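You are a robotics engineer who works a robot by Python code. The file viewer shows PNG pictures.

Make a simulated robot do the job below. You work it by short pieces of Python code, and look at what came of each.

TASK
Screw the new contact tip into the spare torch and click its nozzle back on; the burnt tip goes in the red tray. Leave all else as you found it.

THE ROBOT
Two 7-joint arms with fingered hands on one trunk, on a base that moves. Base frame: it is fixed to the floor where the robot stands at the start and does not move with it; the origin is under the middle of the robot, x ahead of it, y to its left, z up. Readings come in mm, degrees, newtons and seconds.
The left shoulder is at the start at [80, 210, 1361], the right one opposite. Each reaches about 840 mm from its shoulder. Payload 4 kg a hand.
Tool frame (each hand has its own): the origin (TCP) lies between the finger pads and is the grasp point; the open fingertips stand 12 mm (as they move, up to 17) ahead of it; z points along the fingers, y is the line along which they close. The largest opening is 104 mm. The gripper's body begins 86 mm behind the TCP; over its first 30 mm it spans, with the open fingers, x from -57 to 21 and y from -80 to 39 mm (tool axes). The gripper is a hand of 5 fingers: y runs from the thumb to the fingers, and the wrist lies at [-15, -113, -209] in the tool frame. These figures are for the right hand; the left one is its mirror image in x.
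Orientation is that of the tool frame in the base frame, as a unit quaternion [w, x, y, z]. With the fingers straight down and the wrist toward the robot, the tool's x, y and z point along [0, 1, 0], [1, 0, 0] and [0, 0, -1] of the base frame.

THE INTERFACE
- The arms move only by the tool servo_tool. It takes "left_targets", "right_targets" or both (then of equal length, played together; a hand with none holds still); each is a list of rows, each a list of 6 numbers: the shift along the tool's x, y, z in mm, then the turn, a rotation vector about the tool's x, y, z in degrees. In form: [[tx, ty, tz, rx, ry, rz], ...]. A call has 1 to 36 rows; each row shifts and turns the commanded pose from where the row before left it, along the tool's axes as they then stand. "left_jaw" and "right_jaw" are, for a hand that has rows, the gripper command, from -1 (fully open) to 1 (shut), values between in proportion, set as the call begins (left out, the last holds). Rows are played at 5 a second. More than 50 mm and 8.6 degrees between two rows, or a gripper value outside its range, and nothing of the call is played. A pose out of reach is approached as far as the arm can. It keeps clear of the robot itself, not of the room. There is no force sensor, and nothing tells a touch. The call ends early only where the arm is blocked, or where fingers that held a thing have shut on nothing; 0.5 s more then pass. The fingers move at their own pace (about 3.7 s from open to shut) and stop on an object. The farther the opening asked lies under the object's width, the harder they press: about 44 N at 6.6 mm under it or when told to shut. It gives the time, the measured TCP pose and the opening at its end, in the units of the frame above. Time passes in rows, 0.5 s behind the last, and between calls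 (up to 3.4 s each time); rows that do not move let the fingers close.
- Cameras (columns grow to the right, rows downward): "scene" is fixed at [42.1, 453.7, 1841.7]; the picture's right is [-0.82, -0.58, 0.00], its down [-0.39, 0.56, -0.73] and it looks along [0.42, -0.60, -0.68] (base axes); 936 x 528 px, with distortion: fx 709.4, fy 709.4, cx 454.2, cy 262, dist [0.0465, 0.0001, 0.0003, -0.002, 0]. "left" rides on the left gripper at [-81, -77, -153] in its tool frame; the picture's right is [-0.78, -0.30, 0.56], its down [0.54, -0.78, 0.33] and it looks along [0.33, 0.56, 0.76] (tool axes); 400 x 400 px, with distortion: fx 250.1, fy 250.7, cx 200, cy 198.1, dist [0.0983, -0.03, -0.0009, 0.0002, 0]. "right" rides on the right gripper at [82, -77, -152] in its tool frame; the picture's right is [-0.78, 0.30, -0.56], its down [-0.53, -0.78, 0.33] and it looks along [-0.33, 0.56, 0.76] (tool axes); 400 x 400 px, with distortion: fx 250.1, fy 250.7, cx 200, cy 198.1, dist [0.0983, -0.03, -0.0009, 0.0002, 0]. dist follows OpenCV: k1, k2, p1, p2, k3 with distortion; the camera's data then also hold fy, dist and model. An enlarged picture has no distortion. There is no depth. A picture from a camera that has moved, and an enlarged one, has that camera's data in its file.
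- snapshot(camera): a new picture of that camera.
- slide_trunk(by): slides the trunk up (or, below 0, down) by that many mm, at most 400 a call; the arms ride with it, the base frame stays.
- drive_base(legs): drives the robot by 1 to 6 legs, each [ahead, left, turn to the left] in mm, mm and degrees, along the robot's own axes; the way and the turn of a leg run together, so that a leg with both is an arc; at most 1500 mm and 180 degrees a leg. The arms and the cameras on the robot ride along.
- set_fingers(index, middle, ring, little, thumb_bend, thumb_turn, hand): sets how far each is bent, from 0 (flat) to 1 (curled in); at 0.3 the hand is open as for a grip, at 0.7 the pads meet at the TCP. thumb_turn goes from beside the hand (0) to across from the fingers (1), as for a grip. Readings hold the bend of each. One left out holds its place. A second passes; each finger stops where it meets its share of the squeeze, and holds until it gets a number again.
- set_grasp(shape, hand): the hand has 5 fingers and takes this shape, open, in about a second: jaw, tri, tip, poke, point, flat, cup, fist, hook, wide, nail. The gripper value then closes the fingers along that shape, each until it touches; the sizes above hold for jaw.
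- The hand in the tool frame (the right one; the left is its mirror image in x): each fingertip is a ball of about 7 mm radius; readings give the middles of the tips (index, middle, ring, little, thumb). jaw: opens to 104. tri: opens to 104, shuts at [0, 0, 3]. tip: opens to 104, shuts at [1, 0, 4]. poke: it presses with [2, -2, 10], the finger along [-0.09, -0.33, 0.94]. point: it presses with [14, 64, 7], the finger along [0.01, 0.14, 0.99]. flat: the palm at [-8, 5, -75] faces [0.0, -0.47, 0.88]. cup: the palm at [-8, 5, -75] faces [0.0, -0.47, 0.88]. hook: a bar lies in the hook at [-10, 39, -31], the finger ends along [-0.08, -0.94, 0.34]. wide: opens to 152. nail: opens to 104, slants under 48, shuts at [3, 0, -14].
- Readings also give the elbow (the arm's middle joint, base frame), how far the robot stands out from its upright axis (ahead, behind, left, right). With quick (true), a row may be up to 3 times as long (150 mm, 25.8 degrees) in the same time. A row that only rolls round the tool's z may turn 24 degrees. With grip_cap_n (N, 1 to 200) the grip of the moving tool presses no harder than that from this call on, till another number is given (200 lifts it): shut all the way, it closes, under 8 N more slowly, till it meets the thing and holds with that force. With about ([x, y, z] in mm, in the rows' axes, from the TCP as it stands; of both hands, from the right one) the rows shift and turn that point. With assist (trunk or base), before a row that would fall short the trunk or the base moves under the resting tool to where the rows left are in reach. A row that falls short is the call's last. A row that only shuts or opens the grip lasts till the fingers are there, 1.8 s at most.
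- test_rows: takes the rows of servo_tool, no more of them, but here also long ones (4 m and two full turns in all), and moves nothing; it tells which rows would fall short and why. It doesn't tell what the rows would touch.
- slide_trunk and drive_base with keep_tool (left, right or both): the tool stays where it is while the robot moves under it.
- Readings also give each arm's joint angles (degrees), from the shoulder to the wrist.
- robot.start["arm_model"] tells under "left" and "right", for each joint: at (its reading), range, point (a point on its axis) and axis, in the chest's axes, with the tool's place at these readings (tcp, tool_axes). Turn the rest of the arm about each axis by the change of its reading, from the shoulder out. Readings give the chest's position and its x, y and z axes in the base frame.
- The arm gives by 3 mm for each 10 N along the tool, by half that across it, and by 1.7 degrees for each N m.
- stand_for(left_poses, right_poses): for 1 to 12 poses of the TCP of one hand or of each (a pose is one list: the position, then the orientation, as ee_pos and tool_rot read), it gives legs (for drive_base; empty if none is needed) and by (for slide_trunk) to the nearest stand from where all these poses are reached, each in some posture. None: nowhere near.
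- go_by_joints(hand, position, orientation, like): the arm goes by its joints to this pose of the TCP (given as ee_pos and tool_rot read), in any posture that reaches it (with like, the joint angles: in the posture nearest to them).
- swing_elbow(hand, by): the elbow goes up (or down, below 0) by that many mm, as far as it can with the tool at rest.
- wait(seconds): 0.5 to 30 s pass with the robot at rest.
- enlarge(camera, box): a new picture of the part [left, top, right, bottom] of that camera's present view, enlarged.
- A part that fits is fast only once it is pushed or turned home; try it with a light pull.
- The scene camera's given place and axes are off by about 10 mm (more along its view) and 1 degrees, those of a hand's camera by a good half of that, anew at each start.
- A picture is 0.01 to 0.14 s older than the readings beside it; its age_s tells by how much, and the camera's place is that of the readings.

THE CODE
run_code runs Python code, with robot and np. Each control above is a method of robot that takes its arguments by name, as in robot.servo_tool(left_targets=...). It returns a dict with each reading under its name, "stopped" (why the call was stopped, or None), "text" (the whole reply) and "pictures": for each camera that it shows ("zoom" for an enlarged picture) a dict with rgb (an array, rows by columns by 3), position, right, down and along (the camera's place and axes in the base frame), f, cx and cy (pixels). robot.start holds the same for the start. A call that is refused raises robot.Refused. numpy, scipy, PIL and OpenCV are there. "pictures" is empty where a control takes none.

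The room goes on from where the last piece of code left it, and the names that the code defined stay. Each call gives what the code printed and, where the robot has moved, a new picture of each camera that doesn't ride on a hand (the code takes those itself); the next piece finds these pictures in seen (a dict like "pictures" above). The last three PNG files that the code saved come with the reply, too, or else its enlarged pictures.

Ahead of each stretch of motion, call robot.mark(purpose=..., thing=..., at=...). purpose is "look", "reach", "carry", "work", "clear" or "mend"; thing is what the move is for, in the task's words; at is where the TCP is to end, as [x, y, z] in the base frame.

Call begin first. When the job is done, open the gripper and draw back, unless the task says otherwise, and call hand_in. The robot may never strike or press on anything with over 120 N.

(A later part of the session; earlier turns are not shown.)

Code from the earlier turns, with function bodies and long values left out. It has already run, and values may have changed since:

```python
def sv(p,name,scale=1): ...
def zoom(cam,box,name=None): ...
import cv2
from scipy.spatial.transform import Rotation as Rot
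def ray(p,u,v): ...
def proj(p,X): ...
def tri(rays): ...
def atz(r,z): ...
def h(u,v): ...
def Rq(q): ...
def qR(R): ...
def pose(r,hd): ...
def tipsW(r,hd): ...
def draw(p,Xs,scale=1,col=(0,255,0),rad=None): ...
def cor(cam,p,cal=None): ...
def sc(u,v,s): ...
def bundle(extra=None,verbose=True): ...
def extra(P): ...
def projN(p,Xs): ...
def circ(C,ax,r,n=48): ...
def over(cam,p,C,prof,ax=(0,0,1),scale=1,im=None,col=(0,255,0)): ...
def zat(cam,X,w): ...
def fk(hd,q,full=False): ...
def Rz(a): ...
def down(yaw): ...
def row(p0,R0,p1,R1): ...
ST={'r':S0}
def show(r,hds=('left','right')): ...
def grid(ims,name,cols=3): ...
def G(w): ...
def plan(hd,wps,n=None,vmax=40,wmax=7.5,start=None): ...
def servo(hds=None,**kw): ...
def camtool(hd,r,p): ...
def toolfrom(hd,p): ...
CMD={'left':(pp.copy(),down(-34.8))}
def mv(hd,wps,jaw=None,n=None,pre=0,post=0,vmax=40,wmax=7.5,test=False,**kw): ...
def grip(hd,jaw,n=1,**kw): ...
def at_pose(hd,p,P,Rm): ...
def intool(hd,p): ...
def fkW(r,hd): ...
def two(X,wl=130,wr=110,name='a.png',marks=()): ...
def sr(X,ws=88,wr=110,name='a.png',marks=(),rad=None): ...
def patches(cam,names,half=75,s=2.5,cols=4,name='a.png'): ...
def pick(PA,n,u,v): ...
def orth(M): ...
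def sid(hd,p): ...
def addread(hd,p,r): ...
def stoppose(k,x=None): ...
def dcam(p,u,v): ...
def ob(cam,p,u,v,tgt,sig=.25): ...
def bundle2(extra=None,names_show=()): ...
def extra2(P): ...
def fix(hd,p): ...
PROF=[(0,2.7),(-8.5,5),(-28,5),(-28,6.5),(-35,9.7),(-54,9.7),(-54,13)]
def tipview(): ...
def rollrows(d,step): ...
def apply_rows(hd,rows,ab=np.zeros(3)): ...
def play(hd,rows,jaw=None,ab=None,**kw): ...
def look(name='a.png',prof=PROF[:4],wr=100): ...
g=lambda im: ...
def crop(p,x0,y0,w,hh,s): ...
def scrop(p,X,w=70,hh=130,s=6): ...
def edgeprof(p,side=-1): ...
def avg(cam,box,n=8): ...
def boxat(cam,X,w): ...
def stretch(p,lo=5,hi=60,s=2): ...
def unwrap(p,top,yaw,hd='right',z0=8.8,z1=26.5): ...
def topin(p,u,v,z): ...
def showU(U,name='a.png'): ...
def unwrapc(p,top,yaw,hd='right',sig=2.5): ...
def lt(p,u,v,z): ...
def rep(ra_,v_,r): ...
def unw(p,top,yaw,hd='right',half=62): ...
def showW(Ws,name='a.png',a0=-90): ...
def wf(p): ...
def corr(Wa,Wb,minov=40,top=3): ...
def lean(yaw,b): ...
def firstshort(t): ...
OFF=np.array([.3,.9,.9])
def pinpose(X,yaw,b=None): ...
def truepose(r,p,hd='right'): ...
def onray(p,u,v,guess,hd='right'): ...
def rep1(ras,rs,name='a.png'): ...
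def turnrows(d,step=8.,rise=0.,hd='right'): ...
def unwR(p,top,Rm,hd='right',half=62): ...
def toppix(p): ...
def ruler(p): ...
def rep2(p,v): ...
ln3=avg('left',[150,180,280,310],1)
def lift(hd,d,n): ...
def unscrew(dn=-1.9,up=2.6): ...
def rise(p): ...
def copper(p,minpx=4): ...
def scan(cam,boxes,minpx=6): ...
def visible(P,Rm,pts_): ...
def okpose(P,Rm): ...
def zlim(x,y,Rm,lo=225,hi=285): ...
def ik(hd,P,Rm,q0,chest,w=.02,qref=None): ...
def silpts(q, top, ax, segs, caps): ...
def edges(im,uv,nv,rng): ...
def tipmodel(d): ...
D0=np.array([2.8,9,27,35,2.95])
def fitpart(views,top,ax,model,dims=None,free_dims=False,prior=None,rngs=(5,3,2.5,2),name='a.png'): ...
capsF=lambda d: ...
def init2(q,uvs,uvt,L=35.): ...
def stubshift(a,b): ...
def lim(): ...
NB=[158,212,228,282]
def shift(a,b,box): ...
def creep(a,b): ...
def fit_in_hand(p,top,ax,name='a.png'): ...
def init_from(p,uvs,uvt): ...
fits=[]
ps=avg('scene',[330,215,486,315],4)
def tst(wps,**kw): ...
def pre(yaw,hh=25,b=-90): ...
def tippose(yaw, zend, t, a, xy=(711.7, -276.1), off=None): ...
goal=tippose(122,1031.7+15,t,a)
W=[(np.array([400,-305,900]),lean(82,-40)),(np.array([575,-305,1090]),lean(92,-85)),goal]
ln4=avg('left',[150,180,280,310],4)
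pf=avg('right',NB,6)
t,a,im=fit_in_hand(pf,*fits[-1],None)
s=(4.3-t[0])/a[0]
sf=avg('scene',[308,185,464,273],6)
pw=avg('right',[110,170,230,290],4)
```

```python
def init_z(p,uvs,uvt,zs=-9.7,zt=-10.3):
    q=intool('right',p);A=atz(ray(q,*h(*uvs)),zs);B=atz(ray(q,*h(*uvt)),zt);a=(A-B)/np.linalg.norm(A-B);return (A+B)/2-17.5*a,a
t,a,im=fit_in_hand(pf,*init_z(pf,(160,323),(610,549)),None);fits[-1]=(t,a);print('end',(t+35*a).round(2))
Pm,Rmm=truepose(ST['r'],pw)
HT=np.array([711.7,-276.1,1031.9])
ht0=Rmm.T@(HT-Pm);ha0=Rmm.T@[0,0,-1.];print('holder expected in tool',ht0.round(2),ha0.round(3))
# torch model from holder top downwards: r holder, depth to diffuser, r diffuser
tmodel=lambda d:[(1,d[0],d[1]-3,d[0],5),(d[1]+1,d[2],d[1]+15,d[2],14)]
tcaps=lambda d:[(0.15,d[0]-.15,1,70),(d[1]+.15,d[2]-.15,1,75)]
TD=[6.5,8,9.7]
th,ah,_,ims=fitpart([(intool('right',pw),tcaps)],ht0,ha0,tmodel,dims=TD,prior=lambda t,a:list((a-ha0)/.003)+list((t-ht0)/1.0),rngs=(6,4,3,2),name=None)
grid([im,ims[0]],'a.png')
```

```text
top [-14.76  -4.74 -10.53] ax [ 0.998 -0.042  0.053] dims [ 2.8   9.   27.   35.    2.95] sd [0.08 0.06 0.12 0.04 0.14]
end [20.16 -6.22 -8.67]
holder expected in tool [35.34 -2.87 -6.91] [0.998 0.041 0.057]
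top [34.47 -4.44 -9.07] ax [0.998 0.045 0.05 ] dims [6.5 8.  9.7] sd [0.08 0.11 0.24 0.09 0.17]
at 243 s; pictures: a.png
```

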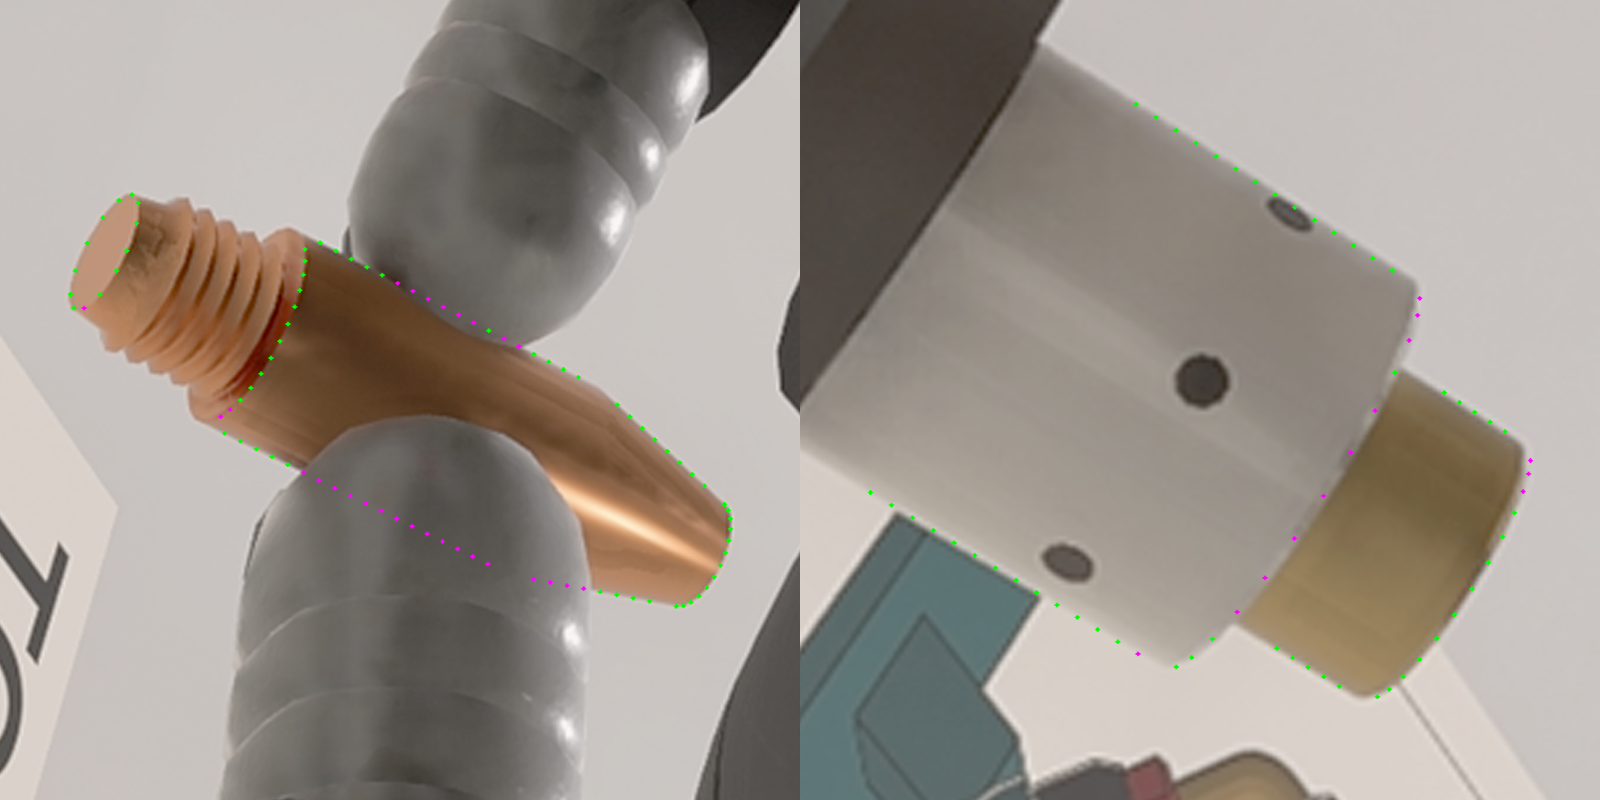

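```python
def shifted(q,d):
    q=dict(q);q['position']=np.array(q['position'])+d;return q
SB=[362,205,409,262]
def sceneview(n=6): return avg('scene',[331,200,441,262],n)
# register scene camera on the bare torch (picture ps, nothing in the way)
tcapsS=lambda d:[(0.15,d[0]-.15,-1,70),(d[1]+.15,d[2]-.15,1,75)]
qs0=cor('scene',ps);los=(HT-qs0['position']);los/=np.linalg.norm(los)
ts_,as_,_,ims0=fitpart([(qs0,tcapsS)],HT,[0,0,-1.],tmodel,dims=TD,prior=lambda t,a:list((a-[0,0,-1.])/.001)+[((t-HT)@los)/.05],rngs=(4,3,2),name=None)
DS=HT-ts_;print('scene shift',DS.round(2))
def measure(pn,pw,sf,t,a,show_=True):
    Pm,Rmm=truepose(ST['r'],pw);ht0=Rmm.T@(HT-Pm);ha0=Rmm.T@[0,0,-1.]
    th,ah,_,i1=fitpart([(intool('right',pw),tcaps)],ht0+ST.get('dh',np.zeros(3)),ha0,tmodel,dims=TD,prior=lambda t,a:list((a-ha0)/.003)+list((t-ht0)/1.0),rngs=(6,4,3,2),name=None)
    ST['dh']=th-ht0
    top=HT+Rmm@(t-th);ax=Rmm@a
    print('hand cam only: top',(top-HT).round(2),'end',(top+35*ax-HT).round(2),'ax',ax.round(3))
    qs=shifted(cor('scene',sf),DS)
    o=HT+Rmm@(intool('right',pw)['position']-th);d=(top-o)/np.linalg.norm(top-o)
    mod=lambda d_:[(1,d_[0]+(5-d_[0])/9,8.3,4.83,8),(9.7,5,12,5,3)]
    t2,a2,_,i2=fitpart([(qs,lambda d_:[(0,d_[0],-1,80)])],top,ax,mod,dims=D0,prior=lambda t_,a_:list((a_-ax)/.02)+list(np.cross(t_-top,d)/.1),rngs=(7,4,3,2),name=None)
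    print('with scene: top',(t2-HT).round(2),'end (hand axis)',(t2+35*ax-HT).round(2),'end (scene axis)',(t2+35*a2-HT).round(2),'slide along ray',round((t2-top)@d,2))
    return t2,ax,a2,[i1[0],i2[0]]
t2,ax2,a2,ii=measure(pf,pw,sf,t,a)
grid([ims0[0],ii[1]],'a.png')
```

```text
top [ 711.68 -276.05 1031.84] ax [ 0. -0. -1.] dims [6.5 8.  9.7] sd [0.04 0.04 0.05 0.06 0.06]
scene shift [ 0.02 -0.05  0.06]
top [34.47 -4.44 -9.07] ax [0.998 0.045 0.05 ] dims [6.5 8.  9.7] sd [0.08 0.11 0.24 0.09 0.17]
hand cam only: top [ 0.25  2.17 49.2 ] end [ 1.67 -0.38 14.32] ax [ 0.041 -0.073 -0.997]
top [ 711.06 -276.02 1080.73] ax [ 0.062 -0.109 -0.992] dims [ 2.8   9.   27.   35.    2.95] sd [0.06 0.08 0.08 0.87 0.35]
with scene: top [-0.64  0.08 48.83] end (hand axis) [ 0.78 -2.46 13.95] end (scene axis) [ 1.55 -3.74 14.1 ] slide along ray -2.17
at 243 s; pictures: a.png
```

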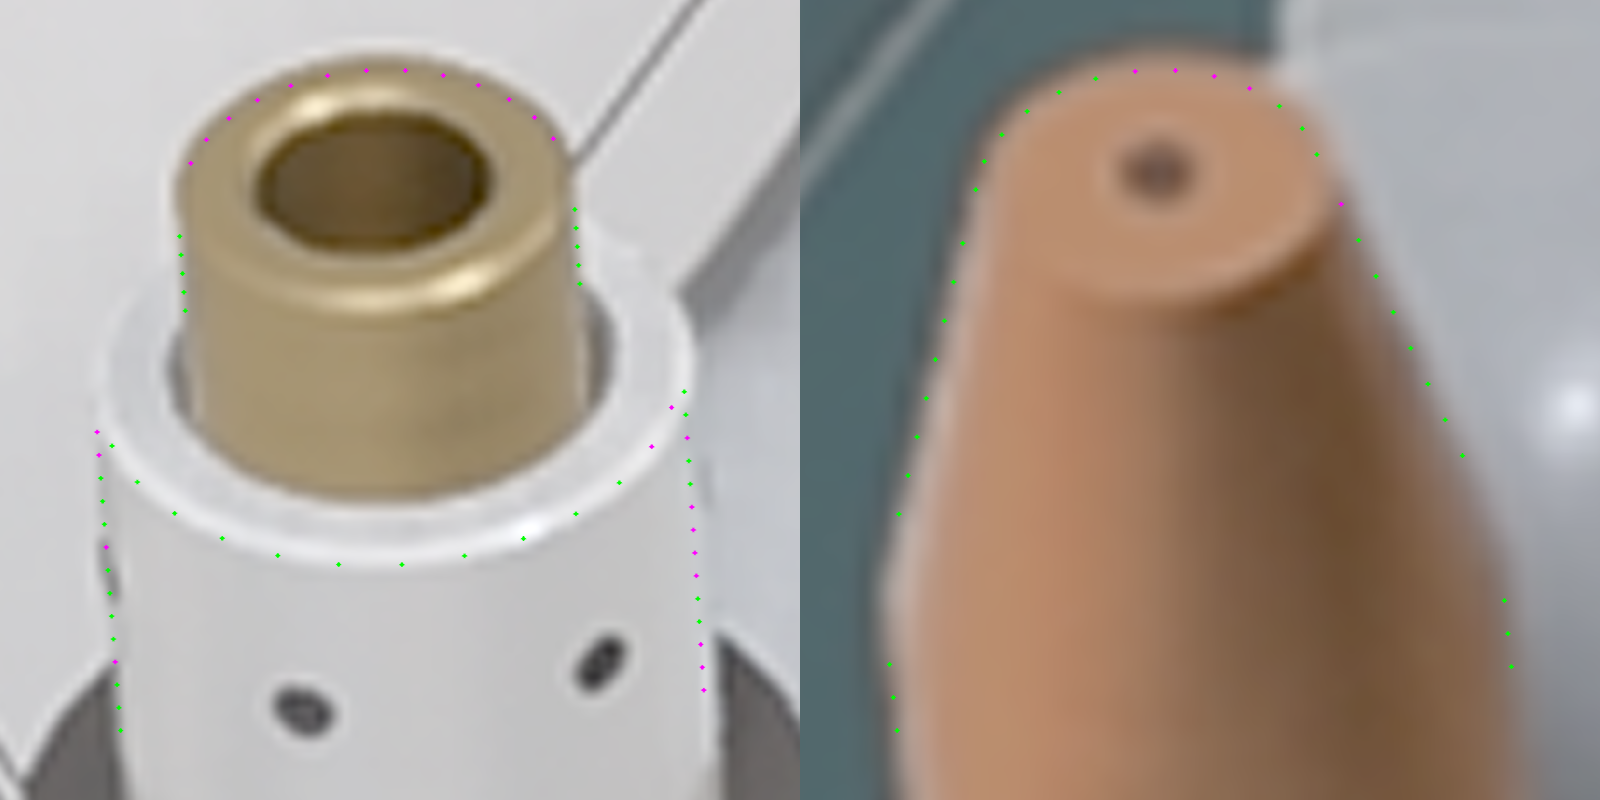

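```python
def align_pose(end,ax,goal_end,dyaw=0.):
    Pm,Rmm=truepose(ST['r'],pw)
    v=np.cross(ax,[0,0,-1.]);s=np.linalg.norm(v);Rc=Rz(dyaw)@Rot.from_rotvec(v/s*np.arcsin(s)).as_matrix()
    e=t+35*a   # end in tool frame
    P0,R0=CMD['right'];R1=Rc@R0
    return (P0+R0@e+(goal_end-end)-R1@e,R1)
axm=ax2*.85+a2*.15;axm/=np.linalg.norm(axm)
goal=align_pose(t2+35*axm,axm,HT+[0,0,2.5],-4)
tst([goal],n=5)
r=mv('right',[goal],n=5)
def look():
    global pf,pw,sf,t,a,t2,ax2,a2
    pf=avg('right',NB,6);pw=avg('right',[118,178,228,288],5);sf=avg('scene',[308,185,464,273],6)
    t,a,im=fit_in_hand(pf,t,a,None);print('end in tool',(t+35*a).round(2))
    t2,ax2,a2,ii=measure(pf,pw,sf,t,a)
    grid([im,ii[0],ii[1]],'a.png');grid([g(draw(pw,[],2)),g(cv2.resize(sf['rgb'][180:446,330:596],(800,800),interpolation=cv2.INTER_CUBIC))],'b.png')
look()
```

```text
5 max 3.3 2.0 every row is in reach
t 244.1 stopped None base [151.0, -76.8, -0.2] chest [155.1, -75.3, 1261.2]
  right [ 718.4 -266.5 1055.2] yaw 118.0 z-axis [ 0.8807  0.4711 -0.0483] w 3.5 q [7.7, 27.6, 27.8, 78.9, 79.3, -100.8, -162.5]
    tips [[4.4, 3.8, -12.5], [-9.8, -2.9, -56.9], [-24.9, -5.8, -63.4], [-35.6, -6.4, -68.7], [0.7, -14.8, -14.9]] [0.76, 1.0, 1.0, 1.0, 0.5, 1.0]
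    cmd [ 717.8 -266.3 1055.3] meas-cmd [ 0.6 -0.2 -0.1]
top [-15.46  -4.33  -9.81] ax [ 0.99  -0.01   0.143] dims [ 2.8   9.   27.   35.    2.95] sd [0.12 0.08 0.17 0.08 0.22]
end in tool [19.17 -4.67 -4.81]
top [ 23.52  -7.49 -10.09] ax [ 0.998 -0.049  0.045] dims [6.5 8.  9.7] sd [0.08 0.08 0.19 0.09 0.16]
hand cam only: top [ 1.43  2.09 39.03] end [3.63 4.88 4.21] ax [ 0.063  0.08  -0.995]
top [ 713.34 -273.69 1071.07] ax [ 0.102  0.124 -0.987] dims [ 2.8   9.   27.   35.    2.95] sd [0.1  0.11 0.11 1.01 0.84]
with scene: top [ 1.64  2.41 39.17] end (hand axis) [3.84 5.2  4.35] end (scene axis) [5.21 6.75 4.62] slide along ray 0.4
at 244 s; pictures: scene, b.png
```

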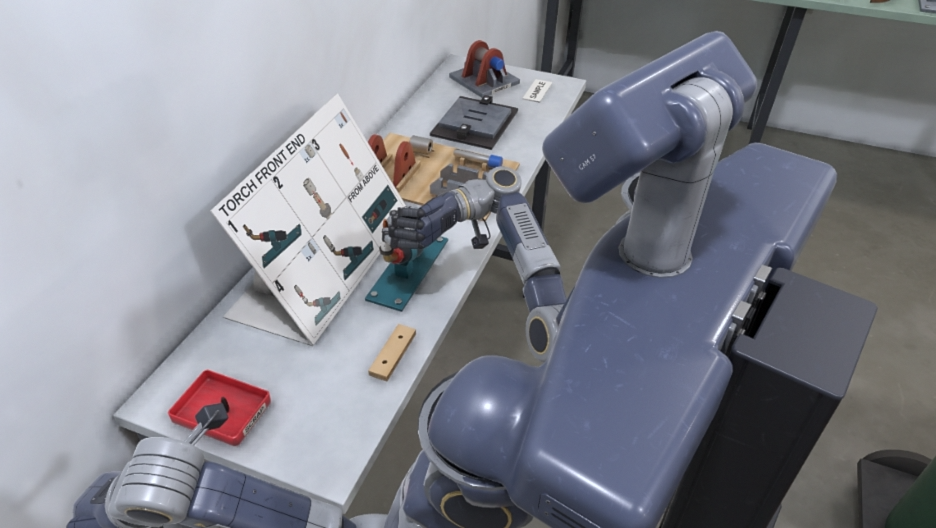

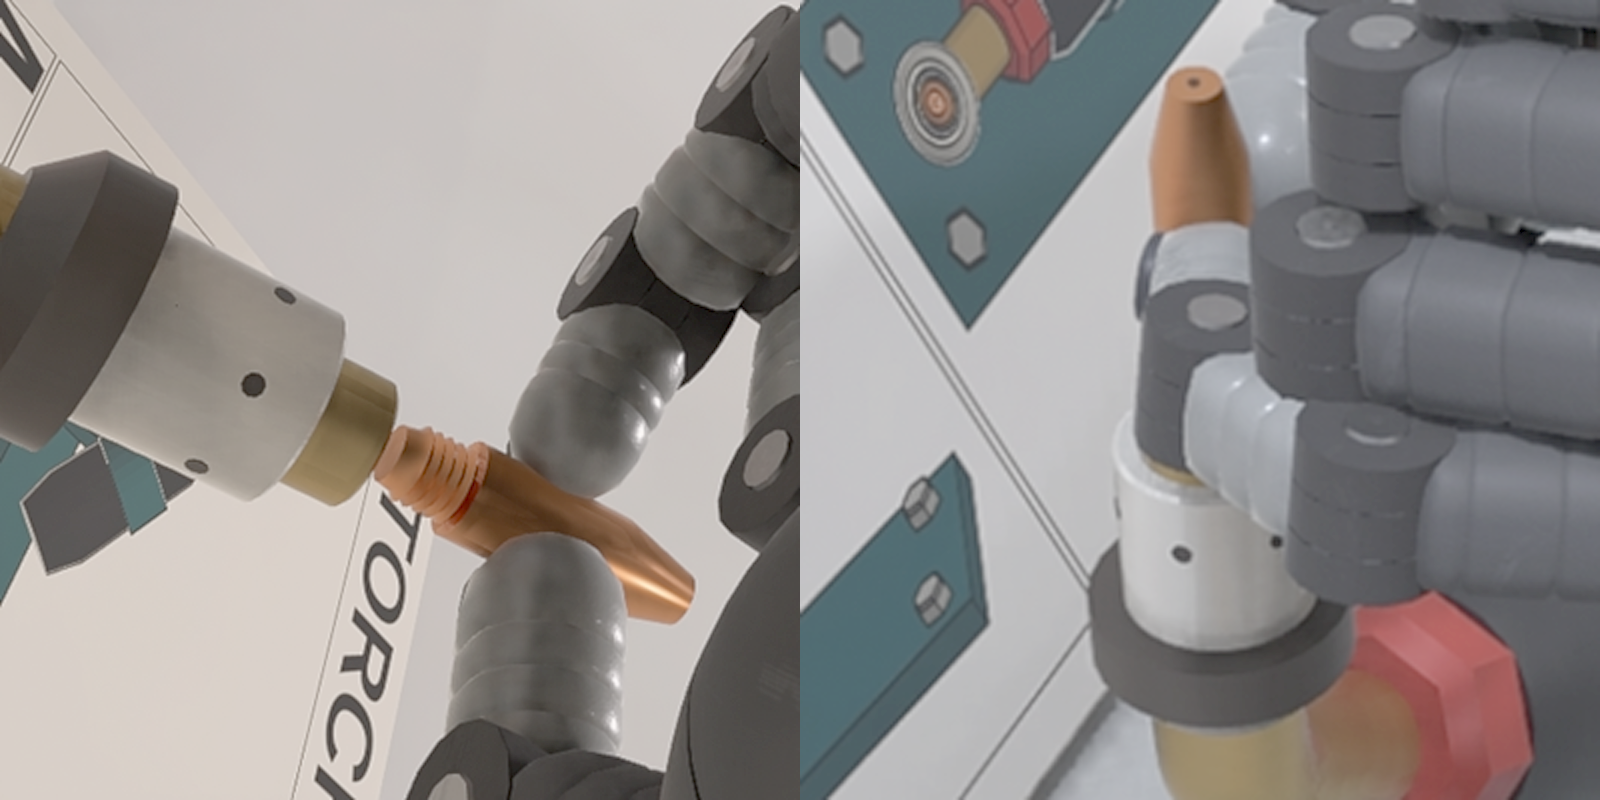

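```python
def fit_in_hand(p,top,ax,name='a.png',rngs=(3,2.5,2,2)):
    q=intool('right',p)
    t,a,d,ims=fitpart([(q,capsF)],top,ax,tipmodel,dims=D0,name=name,rngs=rngs);return t,a,ims[0]
t,a,im=fit_in_hand(pf,*fits[-1],None);print('end in tool',(t+35*a).round(2))
t2,ax2,a2,ii=measure(pf,pw,sf,t,a)
grid([im,ii[0]],'a.png');grid([ii[1]],'b.png')
```

```text
top [-15.18  -4.45  -9.92] ax [ 0.997 -0.038  0.063] dims [ 2.8   9.   27.   35.    2.95] sd [0.11 0.08 0.16 0.05 0.16]
end in tool [19.72 -5.8  -7.72]
top [ 23.52  -7.49 -10.09] ax [ 0.998 -0.049  0.045] dims [6.5 8.  9.7] sd [0.08 0.08 0.19 0.09 0.16]
hand cam only: top [ 1.37  1.94 38.75] end [1.55 2.53 3.76] ax [ 0.005  0.017 -1.   ]
top [ 711.84 -275.93 1069.77] ax [ 0.066  0.025 -0.997] dims [ 2.8   9.   27.   35.    2.95] sd [0.08 0.12 0.09 1.1  0.93]
with scene: top [ 0.14  0.17 37.87] end (hand axis) [0.31 0.76 2.87] end (scene axis) [2.46 1.04 2.95] slide along ray -2.31
at 244 s; pictures: a.png, b.png
```

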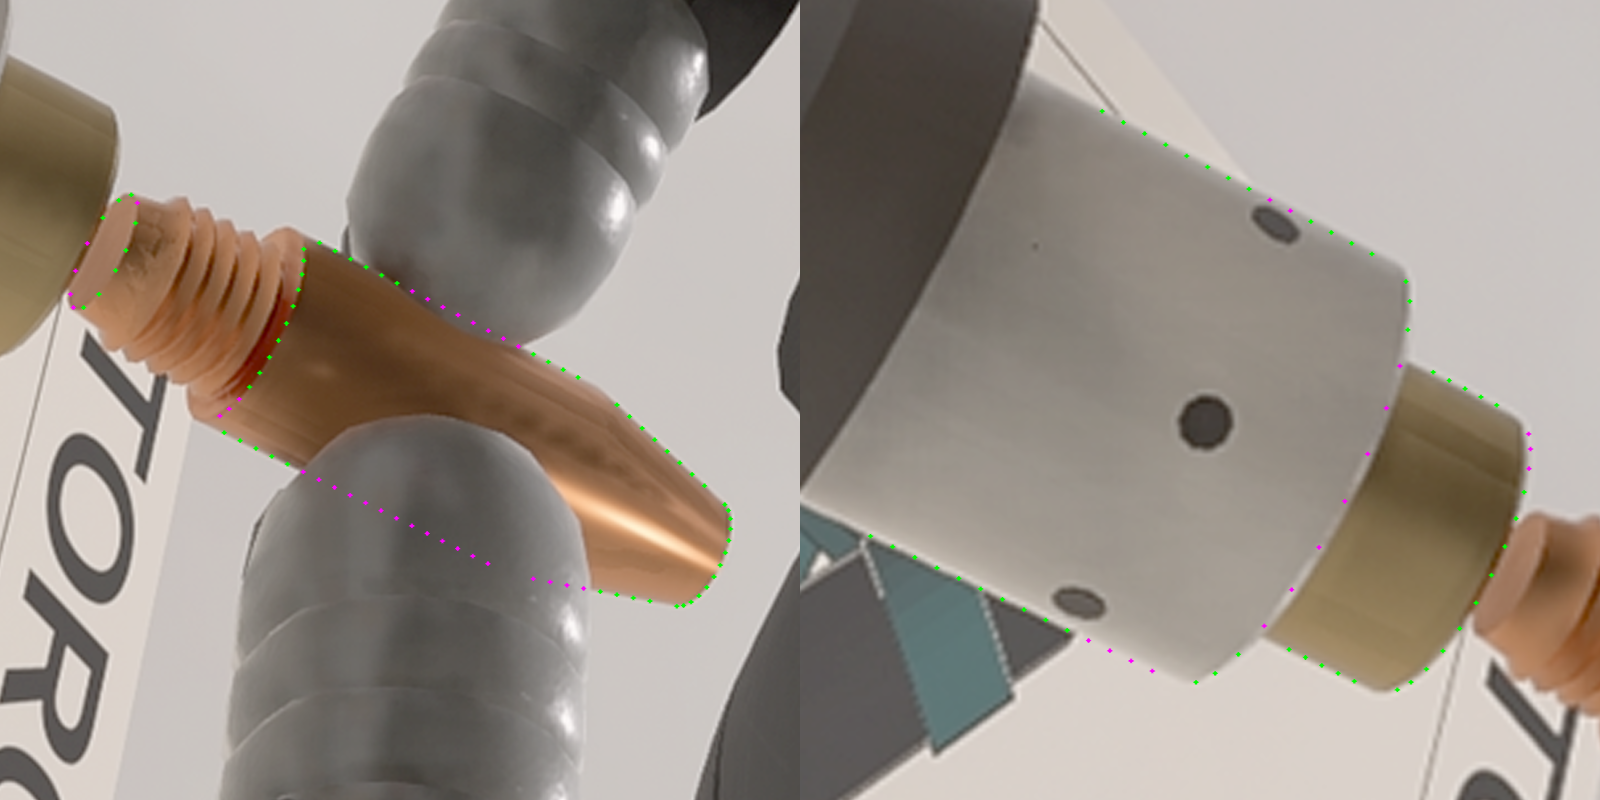

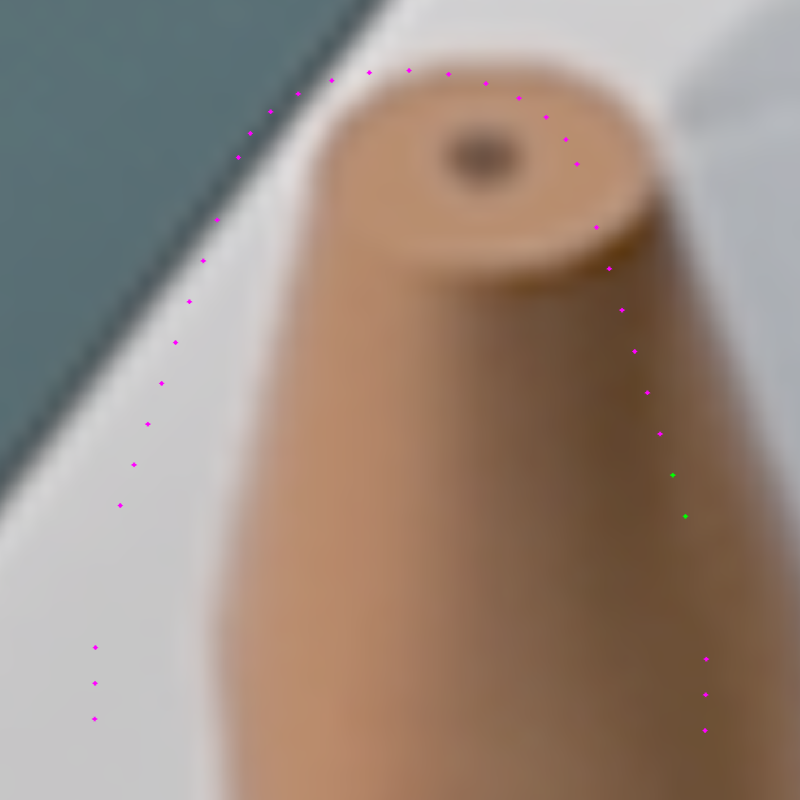

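```python
def wirehole(sf,guess,R=12):
    qs=shifted(cor('scene',sf),DS);u,v=proj(qs,guess)
    im=sf['f32'][...,0];dog=cv2.GaussianBlur(im,(0,0),2.6)-cv2.GaussianBlur(im,(0,0),1.2)
    red=cv2.GaussianBlur(((sf['f32'][...,0]>1.25*sf['f32'][...,2])&(sf['f32'][...,0]>110)).astype(np.float32),(0,0),4)
    u0,v0=int(round(u)),int(round(v));sub=(dog*(red>.7))[v0-R:v0+R+1,u0-R:u0+R+1];j,i=np.unravel_index(sub.argmax(),sub.shape);j+=v0-R;i+=u0-R
    w=np.maximum(dog[j-3:j+4,i-3:i+4]-.3*dog[j,i],0);yy,xx=np.mgrid[-3:4,-3:4]
    return qs,(i+(w*xx).sum()/w.sum(),j+(w*yy).sum()/w.sum())
def measure(pn,pw,sf,t,a):
    Pm,Rmm=truepose(ST['r'],pw);ht0=Rmm.T@(HT-Pm);ha0=Rmm.T@[0,0,-1.]
    th,ah,_,i1=fitpart([(intool('right',pw),tcaps)],ht0+ST.get('dh',np.zeros(3)),ha0,tmodel,dims=TD,prior=lambda t,a:list((a-ha0)/.003)+list((t-ht0)/1.0),rngs=(6,4,3,2),name=None)
    ST['dh']=th-ht0;oc=intool('right',pw)['position']
    dd=(th-oc)/np.linalg.norm(th-oc);th=th+dd*((ht0-th)@dd);print('holder: seen - by readings',(Rmm@(th-ht0)).round(2))
    top=HT+Rmm@(t-th);ax=Rmm@a;o=HT+Rmm@(oc-th);d=(top-o)/np.linalg.norm(top-o)
    print('hand cam+readings: top',(top-HT).round(2),'end',(top+35*ax-HT).round(2),'ax',ax.round(3))
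    qs,uv=wirehole(sf,top);X,e=tri([(o,d),ray(qs,*uv)]);k=((X-o)@d)/np.linalg.norm(top-o);end=o+k*(top+35*ax-o)
    print('triangulated top',(X-HT).round(2),np.round(e,2),'scale %.4f'%k,'end',(end-HT).round(2))
    mod=lambda d_:[(1,d_[0]+(5-d_[0])/9,8.3,4.83,8),(9.7,5,13,5,5)]
    t2,a2,_,i2=fitpart([(qs,lambda d_:[(0,d_[0],-1,80)])],X,ax,mod,dims=D0,prior=lambda t_,a_:list((a_-ax)/.03)+list((t_-X)/.15),rngs=(2.5,2,2),name=None)
    return X,ax,end,[i1[0],i2[0]]
t2,ax2,end,ii=measure(pf,pw,sf,t,a)
grid(ii,'a.png')
```

```text
top [ 23.52  -7.49 -10.09] ax [ 0.998 -0.049  0.045] dims [6.5 8.  9.7] sd [0.08 0.08 0.19 0.09 0.16]
holder: seen - by readings [ 0.44 -0.81  1.1 ]
hand cam+readings: top [ 0.3   0.62 38.21] end [0.48 1.21 3.21] ax [ 0.005  0.017 -1.   ]
triangulated top [-0.57 -0.76 37.68] [0.35 0.35] scale 0.9914 end [-0.45  0.05  2.72]
top [ 711.18 -276.97 1069.71] ax [-0.031  0.028 -0.999] dims [ 2.8   9.   27.   35.    2.95] sd [0.09 0.09 0.1  1.37 0.49]
at 244 s; pictures: a.png
```

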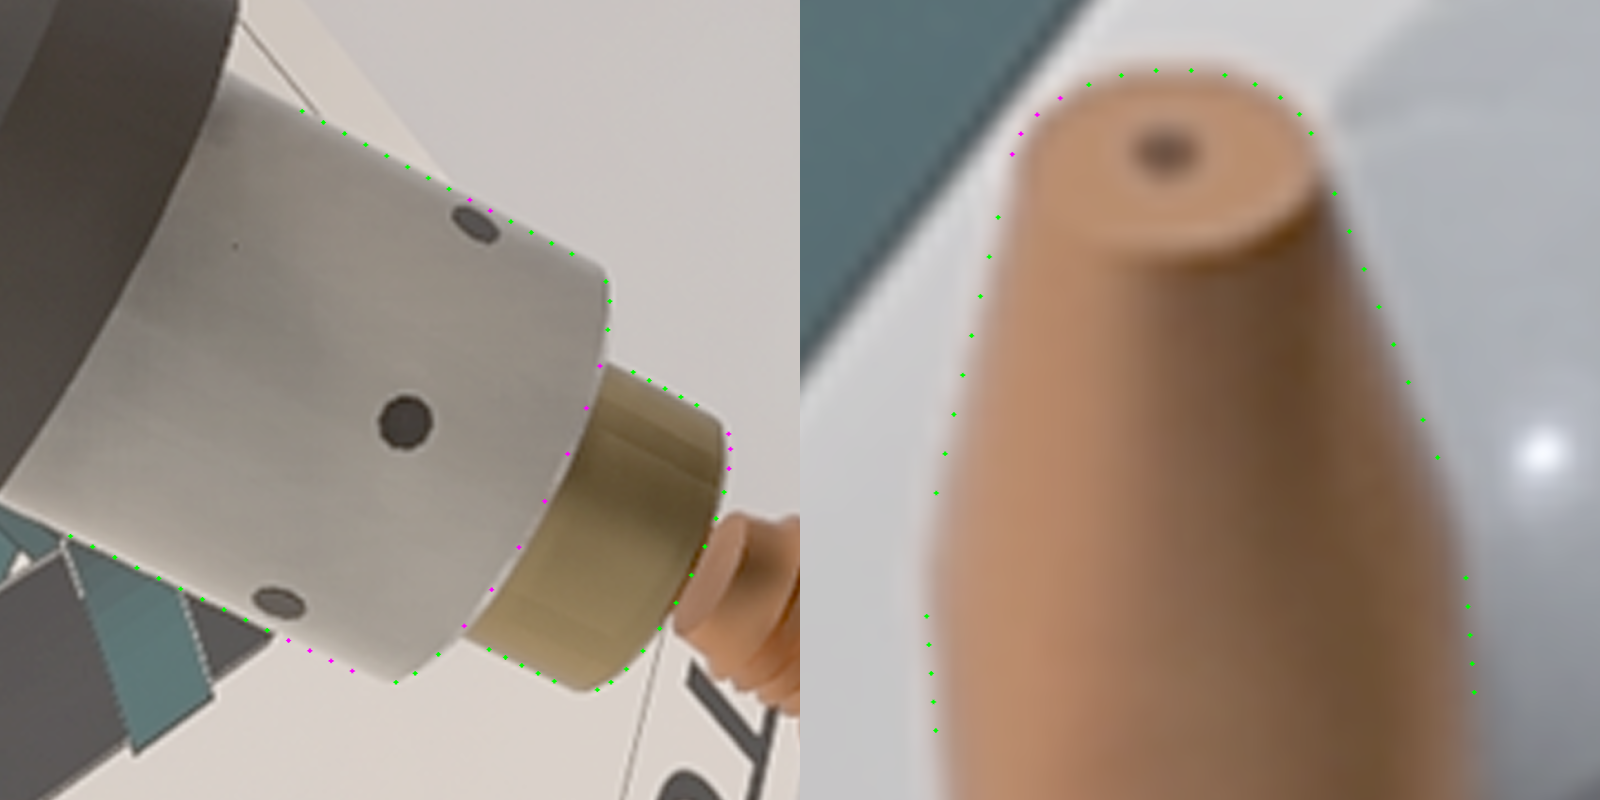

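```python
fits.append((t,a));pf0=pf
r=play('right',lift('right',[.6,.2,-1.4],1)+lift('right',[0,0,-4.0],3))
def look(fit=True):
    global pf,pw,sf,t,a,t2,ax2,end,pf0
    pf0=pf
    pf=avg('right',NB,6);pw=avg('right',[118,178,228,288],5);sf=avg('scene',[308,185,464,273],6)
    grid([g(draw(pw,[],2)),g(cv2.resize(sf['rgb'][180:446,330:596],(800,800),interpolation=cv2.INTER_CUBIC))],'b.png')
    if fit:
        t0=t.copy();a0=a.copy()
        t,a,_,im=fitpart([(intool('right',pf),lambda d:capsF(d)[:2])],t,a,tipmodel,dims=D0,name=None,rngs=(4,3,2,2),prior=lambda t_,a_:[(t_[2]+18*a_[2]-t0[2]-18*a0[2])/.2])
        grid([g(draw(pf0,[],2)),im[0]],'a.png')
        t2,ax2,end,ii=measure(pf,pw,sf,t,a)
look()
```

```text
t 245.7 stopped None base [151.0, -76.8, -0.2] chest [155.2, -75.2, 1261.2]
  right [ 716.7 -267.2 1050.5] yaw 117.8 z-axis [ 0.882   0.4687 -0.0491] w 3.2 q [7.7, 27.3, 27.8, 78.3, 79.3, -100.6, -163.5]
    tips [[4.4, 3.8, -12.5], [-9.8, -2.9, -56.9], [-24.9, -5.8, -63.4], [-35.6, -6.4, -68.7], [0.7, -14.8, -14.9]] [0.76, 1.0, 1.0, 1.0, 0.5, 1.0]
    cmd [ 718.4 -266.1 1049.9] meas-cmd [-1.7 -1.1  0.6]
top [-15.18  -4.51  -9.59] ax [ 0.997 -0.048  0.061] dims [ 2.8   9.   27.   35.    2.95] sd [0.09 0.07 0.14 0.05 0.13]
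top [ 18.19  -7.33 -10.51] ax [ 0.998 -0.047  0.044] dims [6.5 8.  9.7] sd [0.1  0.1  0.22 0.09 0.16]
holder: seen - by readings [-0.22 -0.27  1.01]
hand cam+readings: top [ 0.24  0.45 32.55] end [ 0.57  0.63 -2.44] ax [ 0.009  0.005 -1.   ]
triangulated top [ 0.08  0.02 32.59] [0.28 0.28] scale 0.9982 end [ 0.37  0.38 -2.55]
top [ 711.78 -276.18 1064.56] ax [-0.019  0.021 -1.   ] dims [ 2.8   9.   27.   35.    2.95] sd [0.09 0.09 0.1  1.29 0.46]
at 246 s; pictures: scene, b.png, a.png
```

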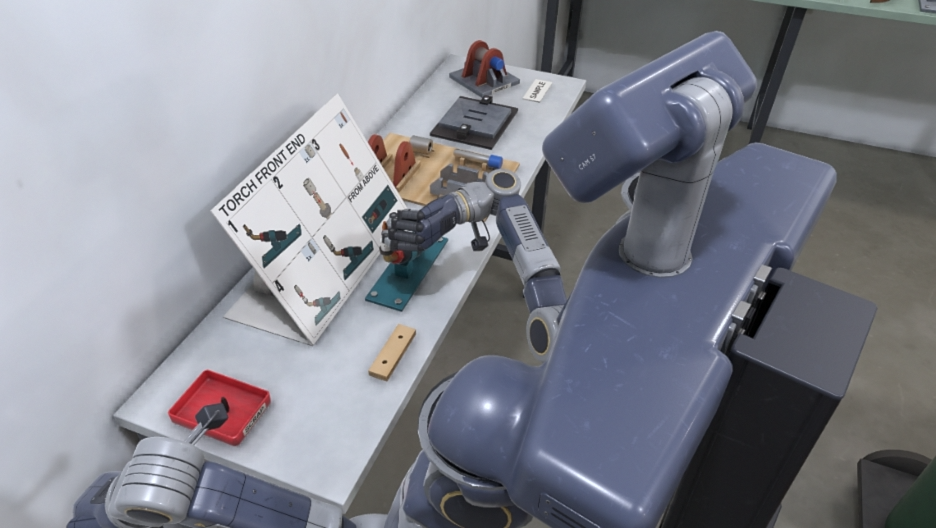

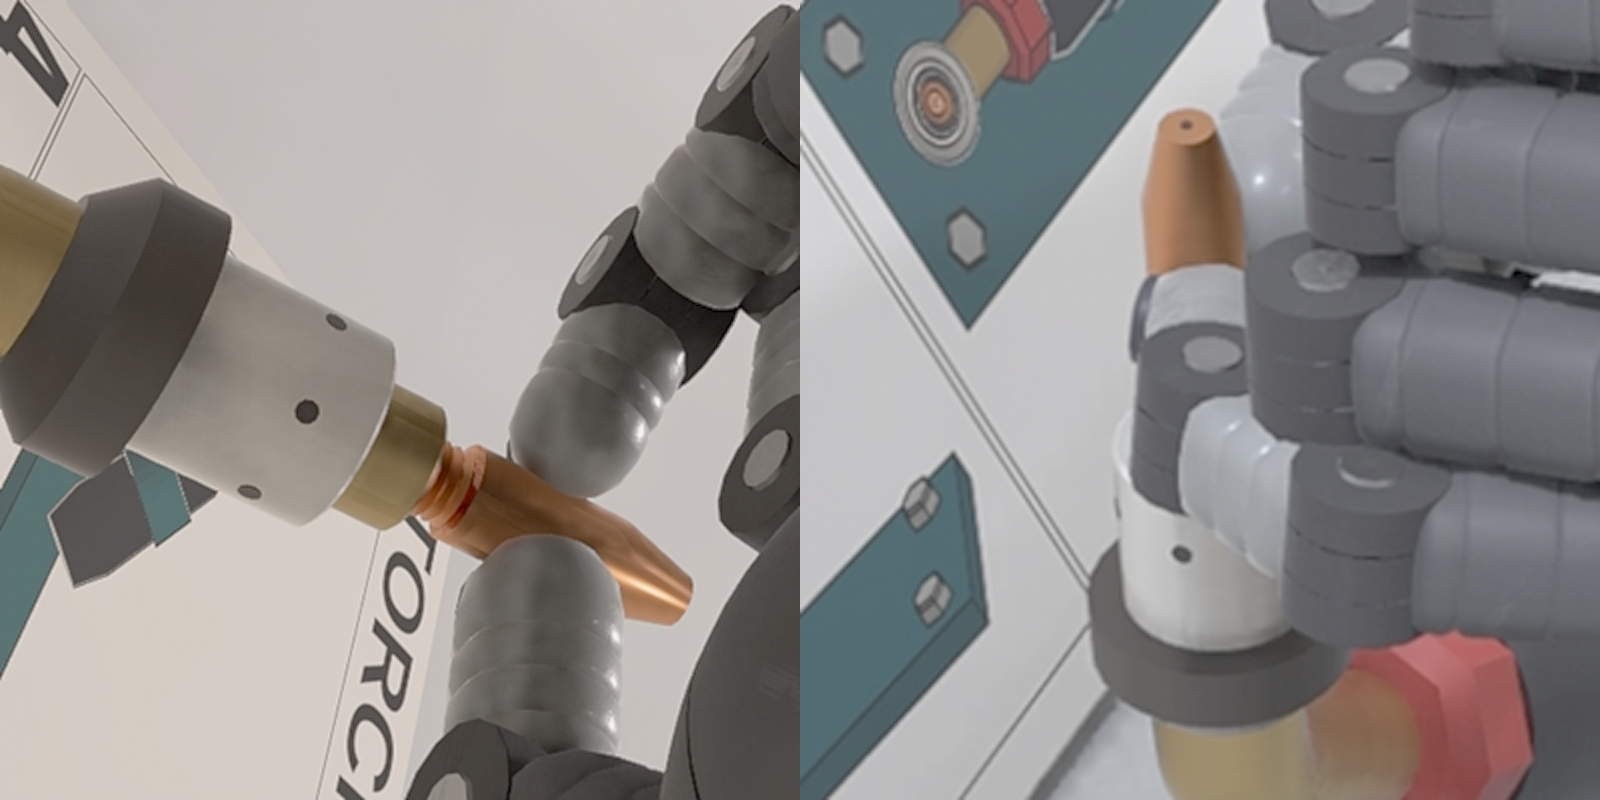

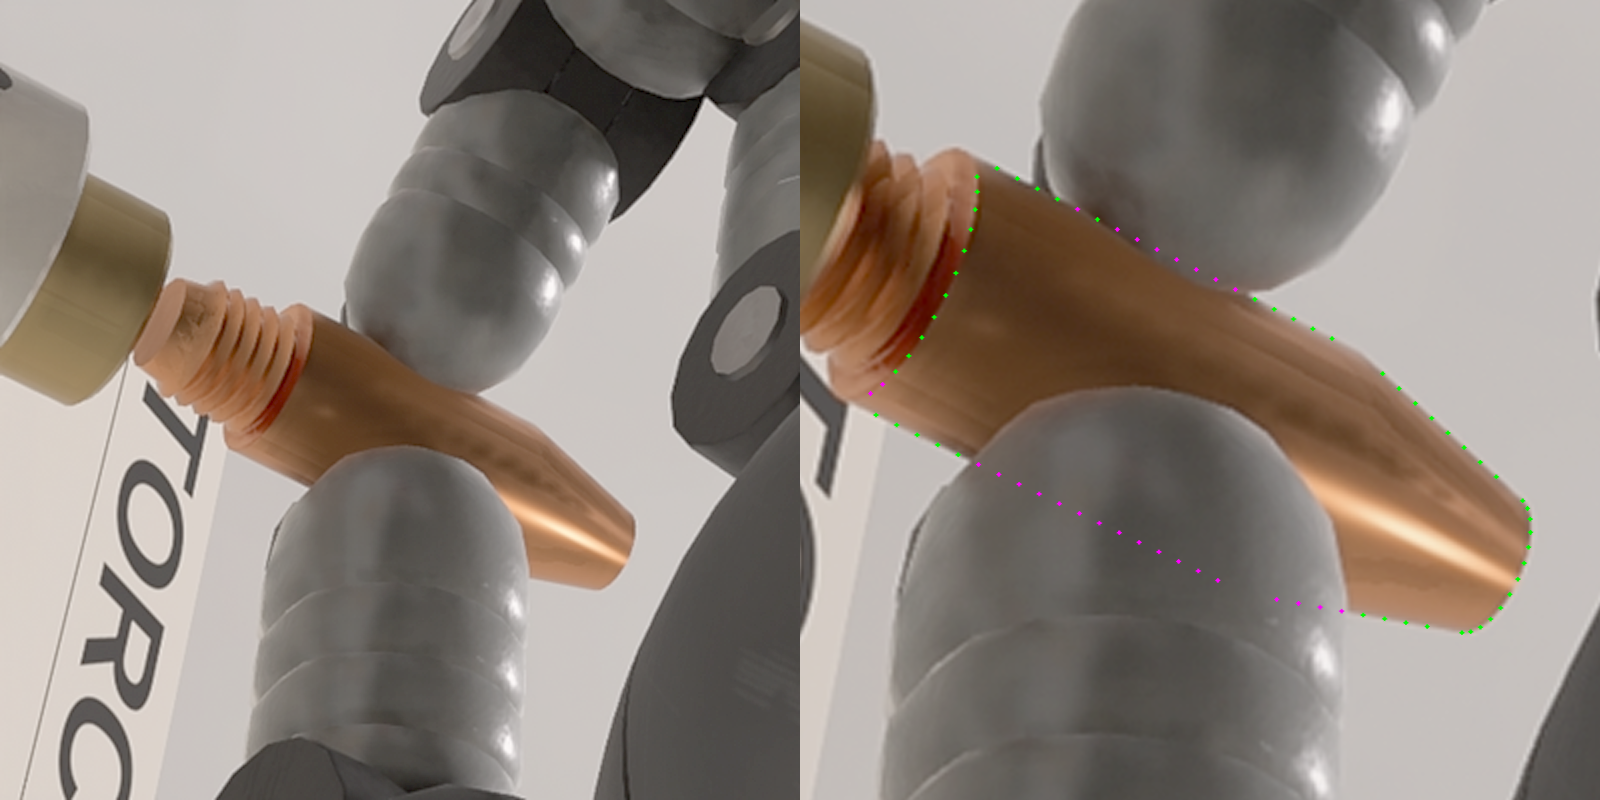

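```python
PN=np.array([2.9,-5.45,-9.3])
rows=lift('right',[0,0,-.7],1)+turnrows(-90,7.5,-.5)
print(robot.test_rows(right_targets=[list(map(float,w)) for w in rows+turnrows(-45,7.5,-.2)],about=list(PN))['text'])
robot.mark(purpose='work',thing='new contact tip',at=[721,-283,1049])
r=play('right',rows,ab=PN)
look(False)
try:
    qs,uv=wirehole(sf,HT+[0,0,32.3]);print(uv,proj(qs,HT+[0,0,32.5]),proj(qs,HT+[0,0,31.5]))
except Exception as e: print(e)
grid([g(draw(pf0,[],2)),g(draw(pf,[],2))],'a.png')
```

```text
every row is in reach
right fingertips at the last pose, as now bent (base frame): [[722.0, -275.0, 1047.0], [727.0, -231.0, 1061.0], [725.0, -224.0, 1078.0], [726.0, -220.0, 1089.0], [704.0, -268.0, 1048.0]]
t 249.0 stopped None base [151.0, -76.8, -0.2] chest [155.4, -75.7, 1260.7]
  right [ 720.3 -280.4 1049.1] yaw 28.0 z-axis [ 0.4713 -0.8806 -0.0487] w 3.6 q [-27.3, 10.9, 2.3, 96.2, -75.9, -52.1, -18.1]
    tips [[4.4, 5.0, -12.9], [-9.8, -2.9, -56.9], [-24.9, -5.8, -63.4], [-35.6, -6.4, -68.7], [2.3, -16.4, -14.1]] [0.76, 1.0, 1.0, 1.0, 0.5, 1.0]
    cmd [ 721.7 -281.1 1048.7] meas-cmd [-1.4  0.7  0.4]
(np.float64(444.328890483751), np.float64(209.89294783657994)) [458.00737082 222.25590849] [458.19762941 224.89074092]
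at 249 s; pictures: scene, b.png, a.png
```

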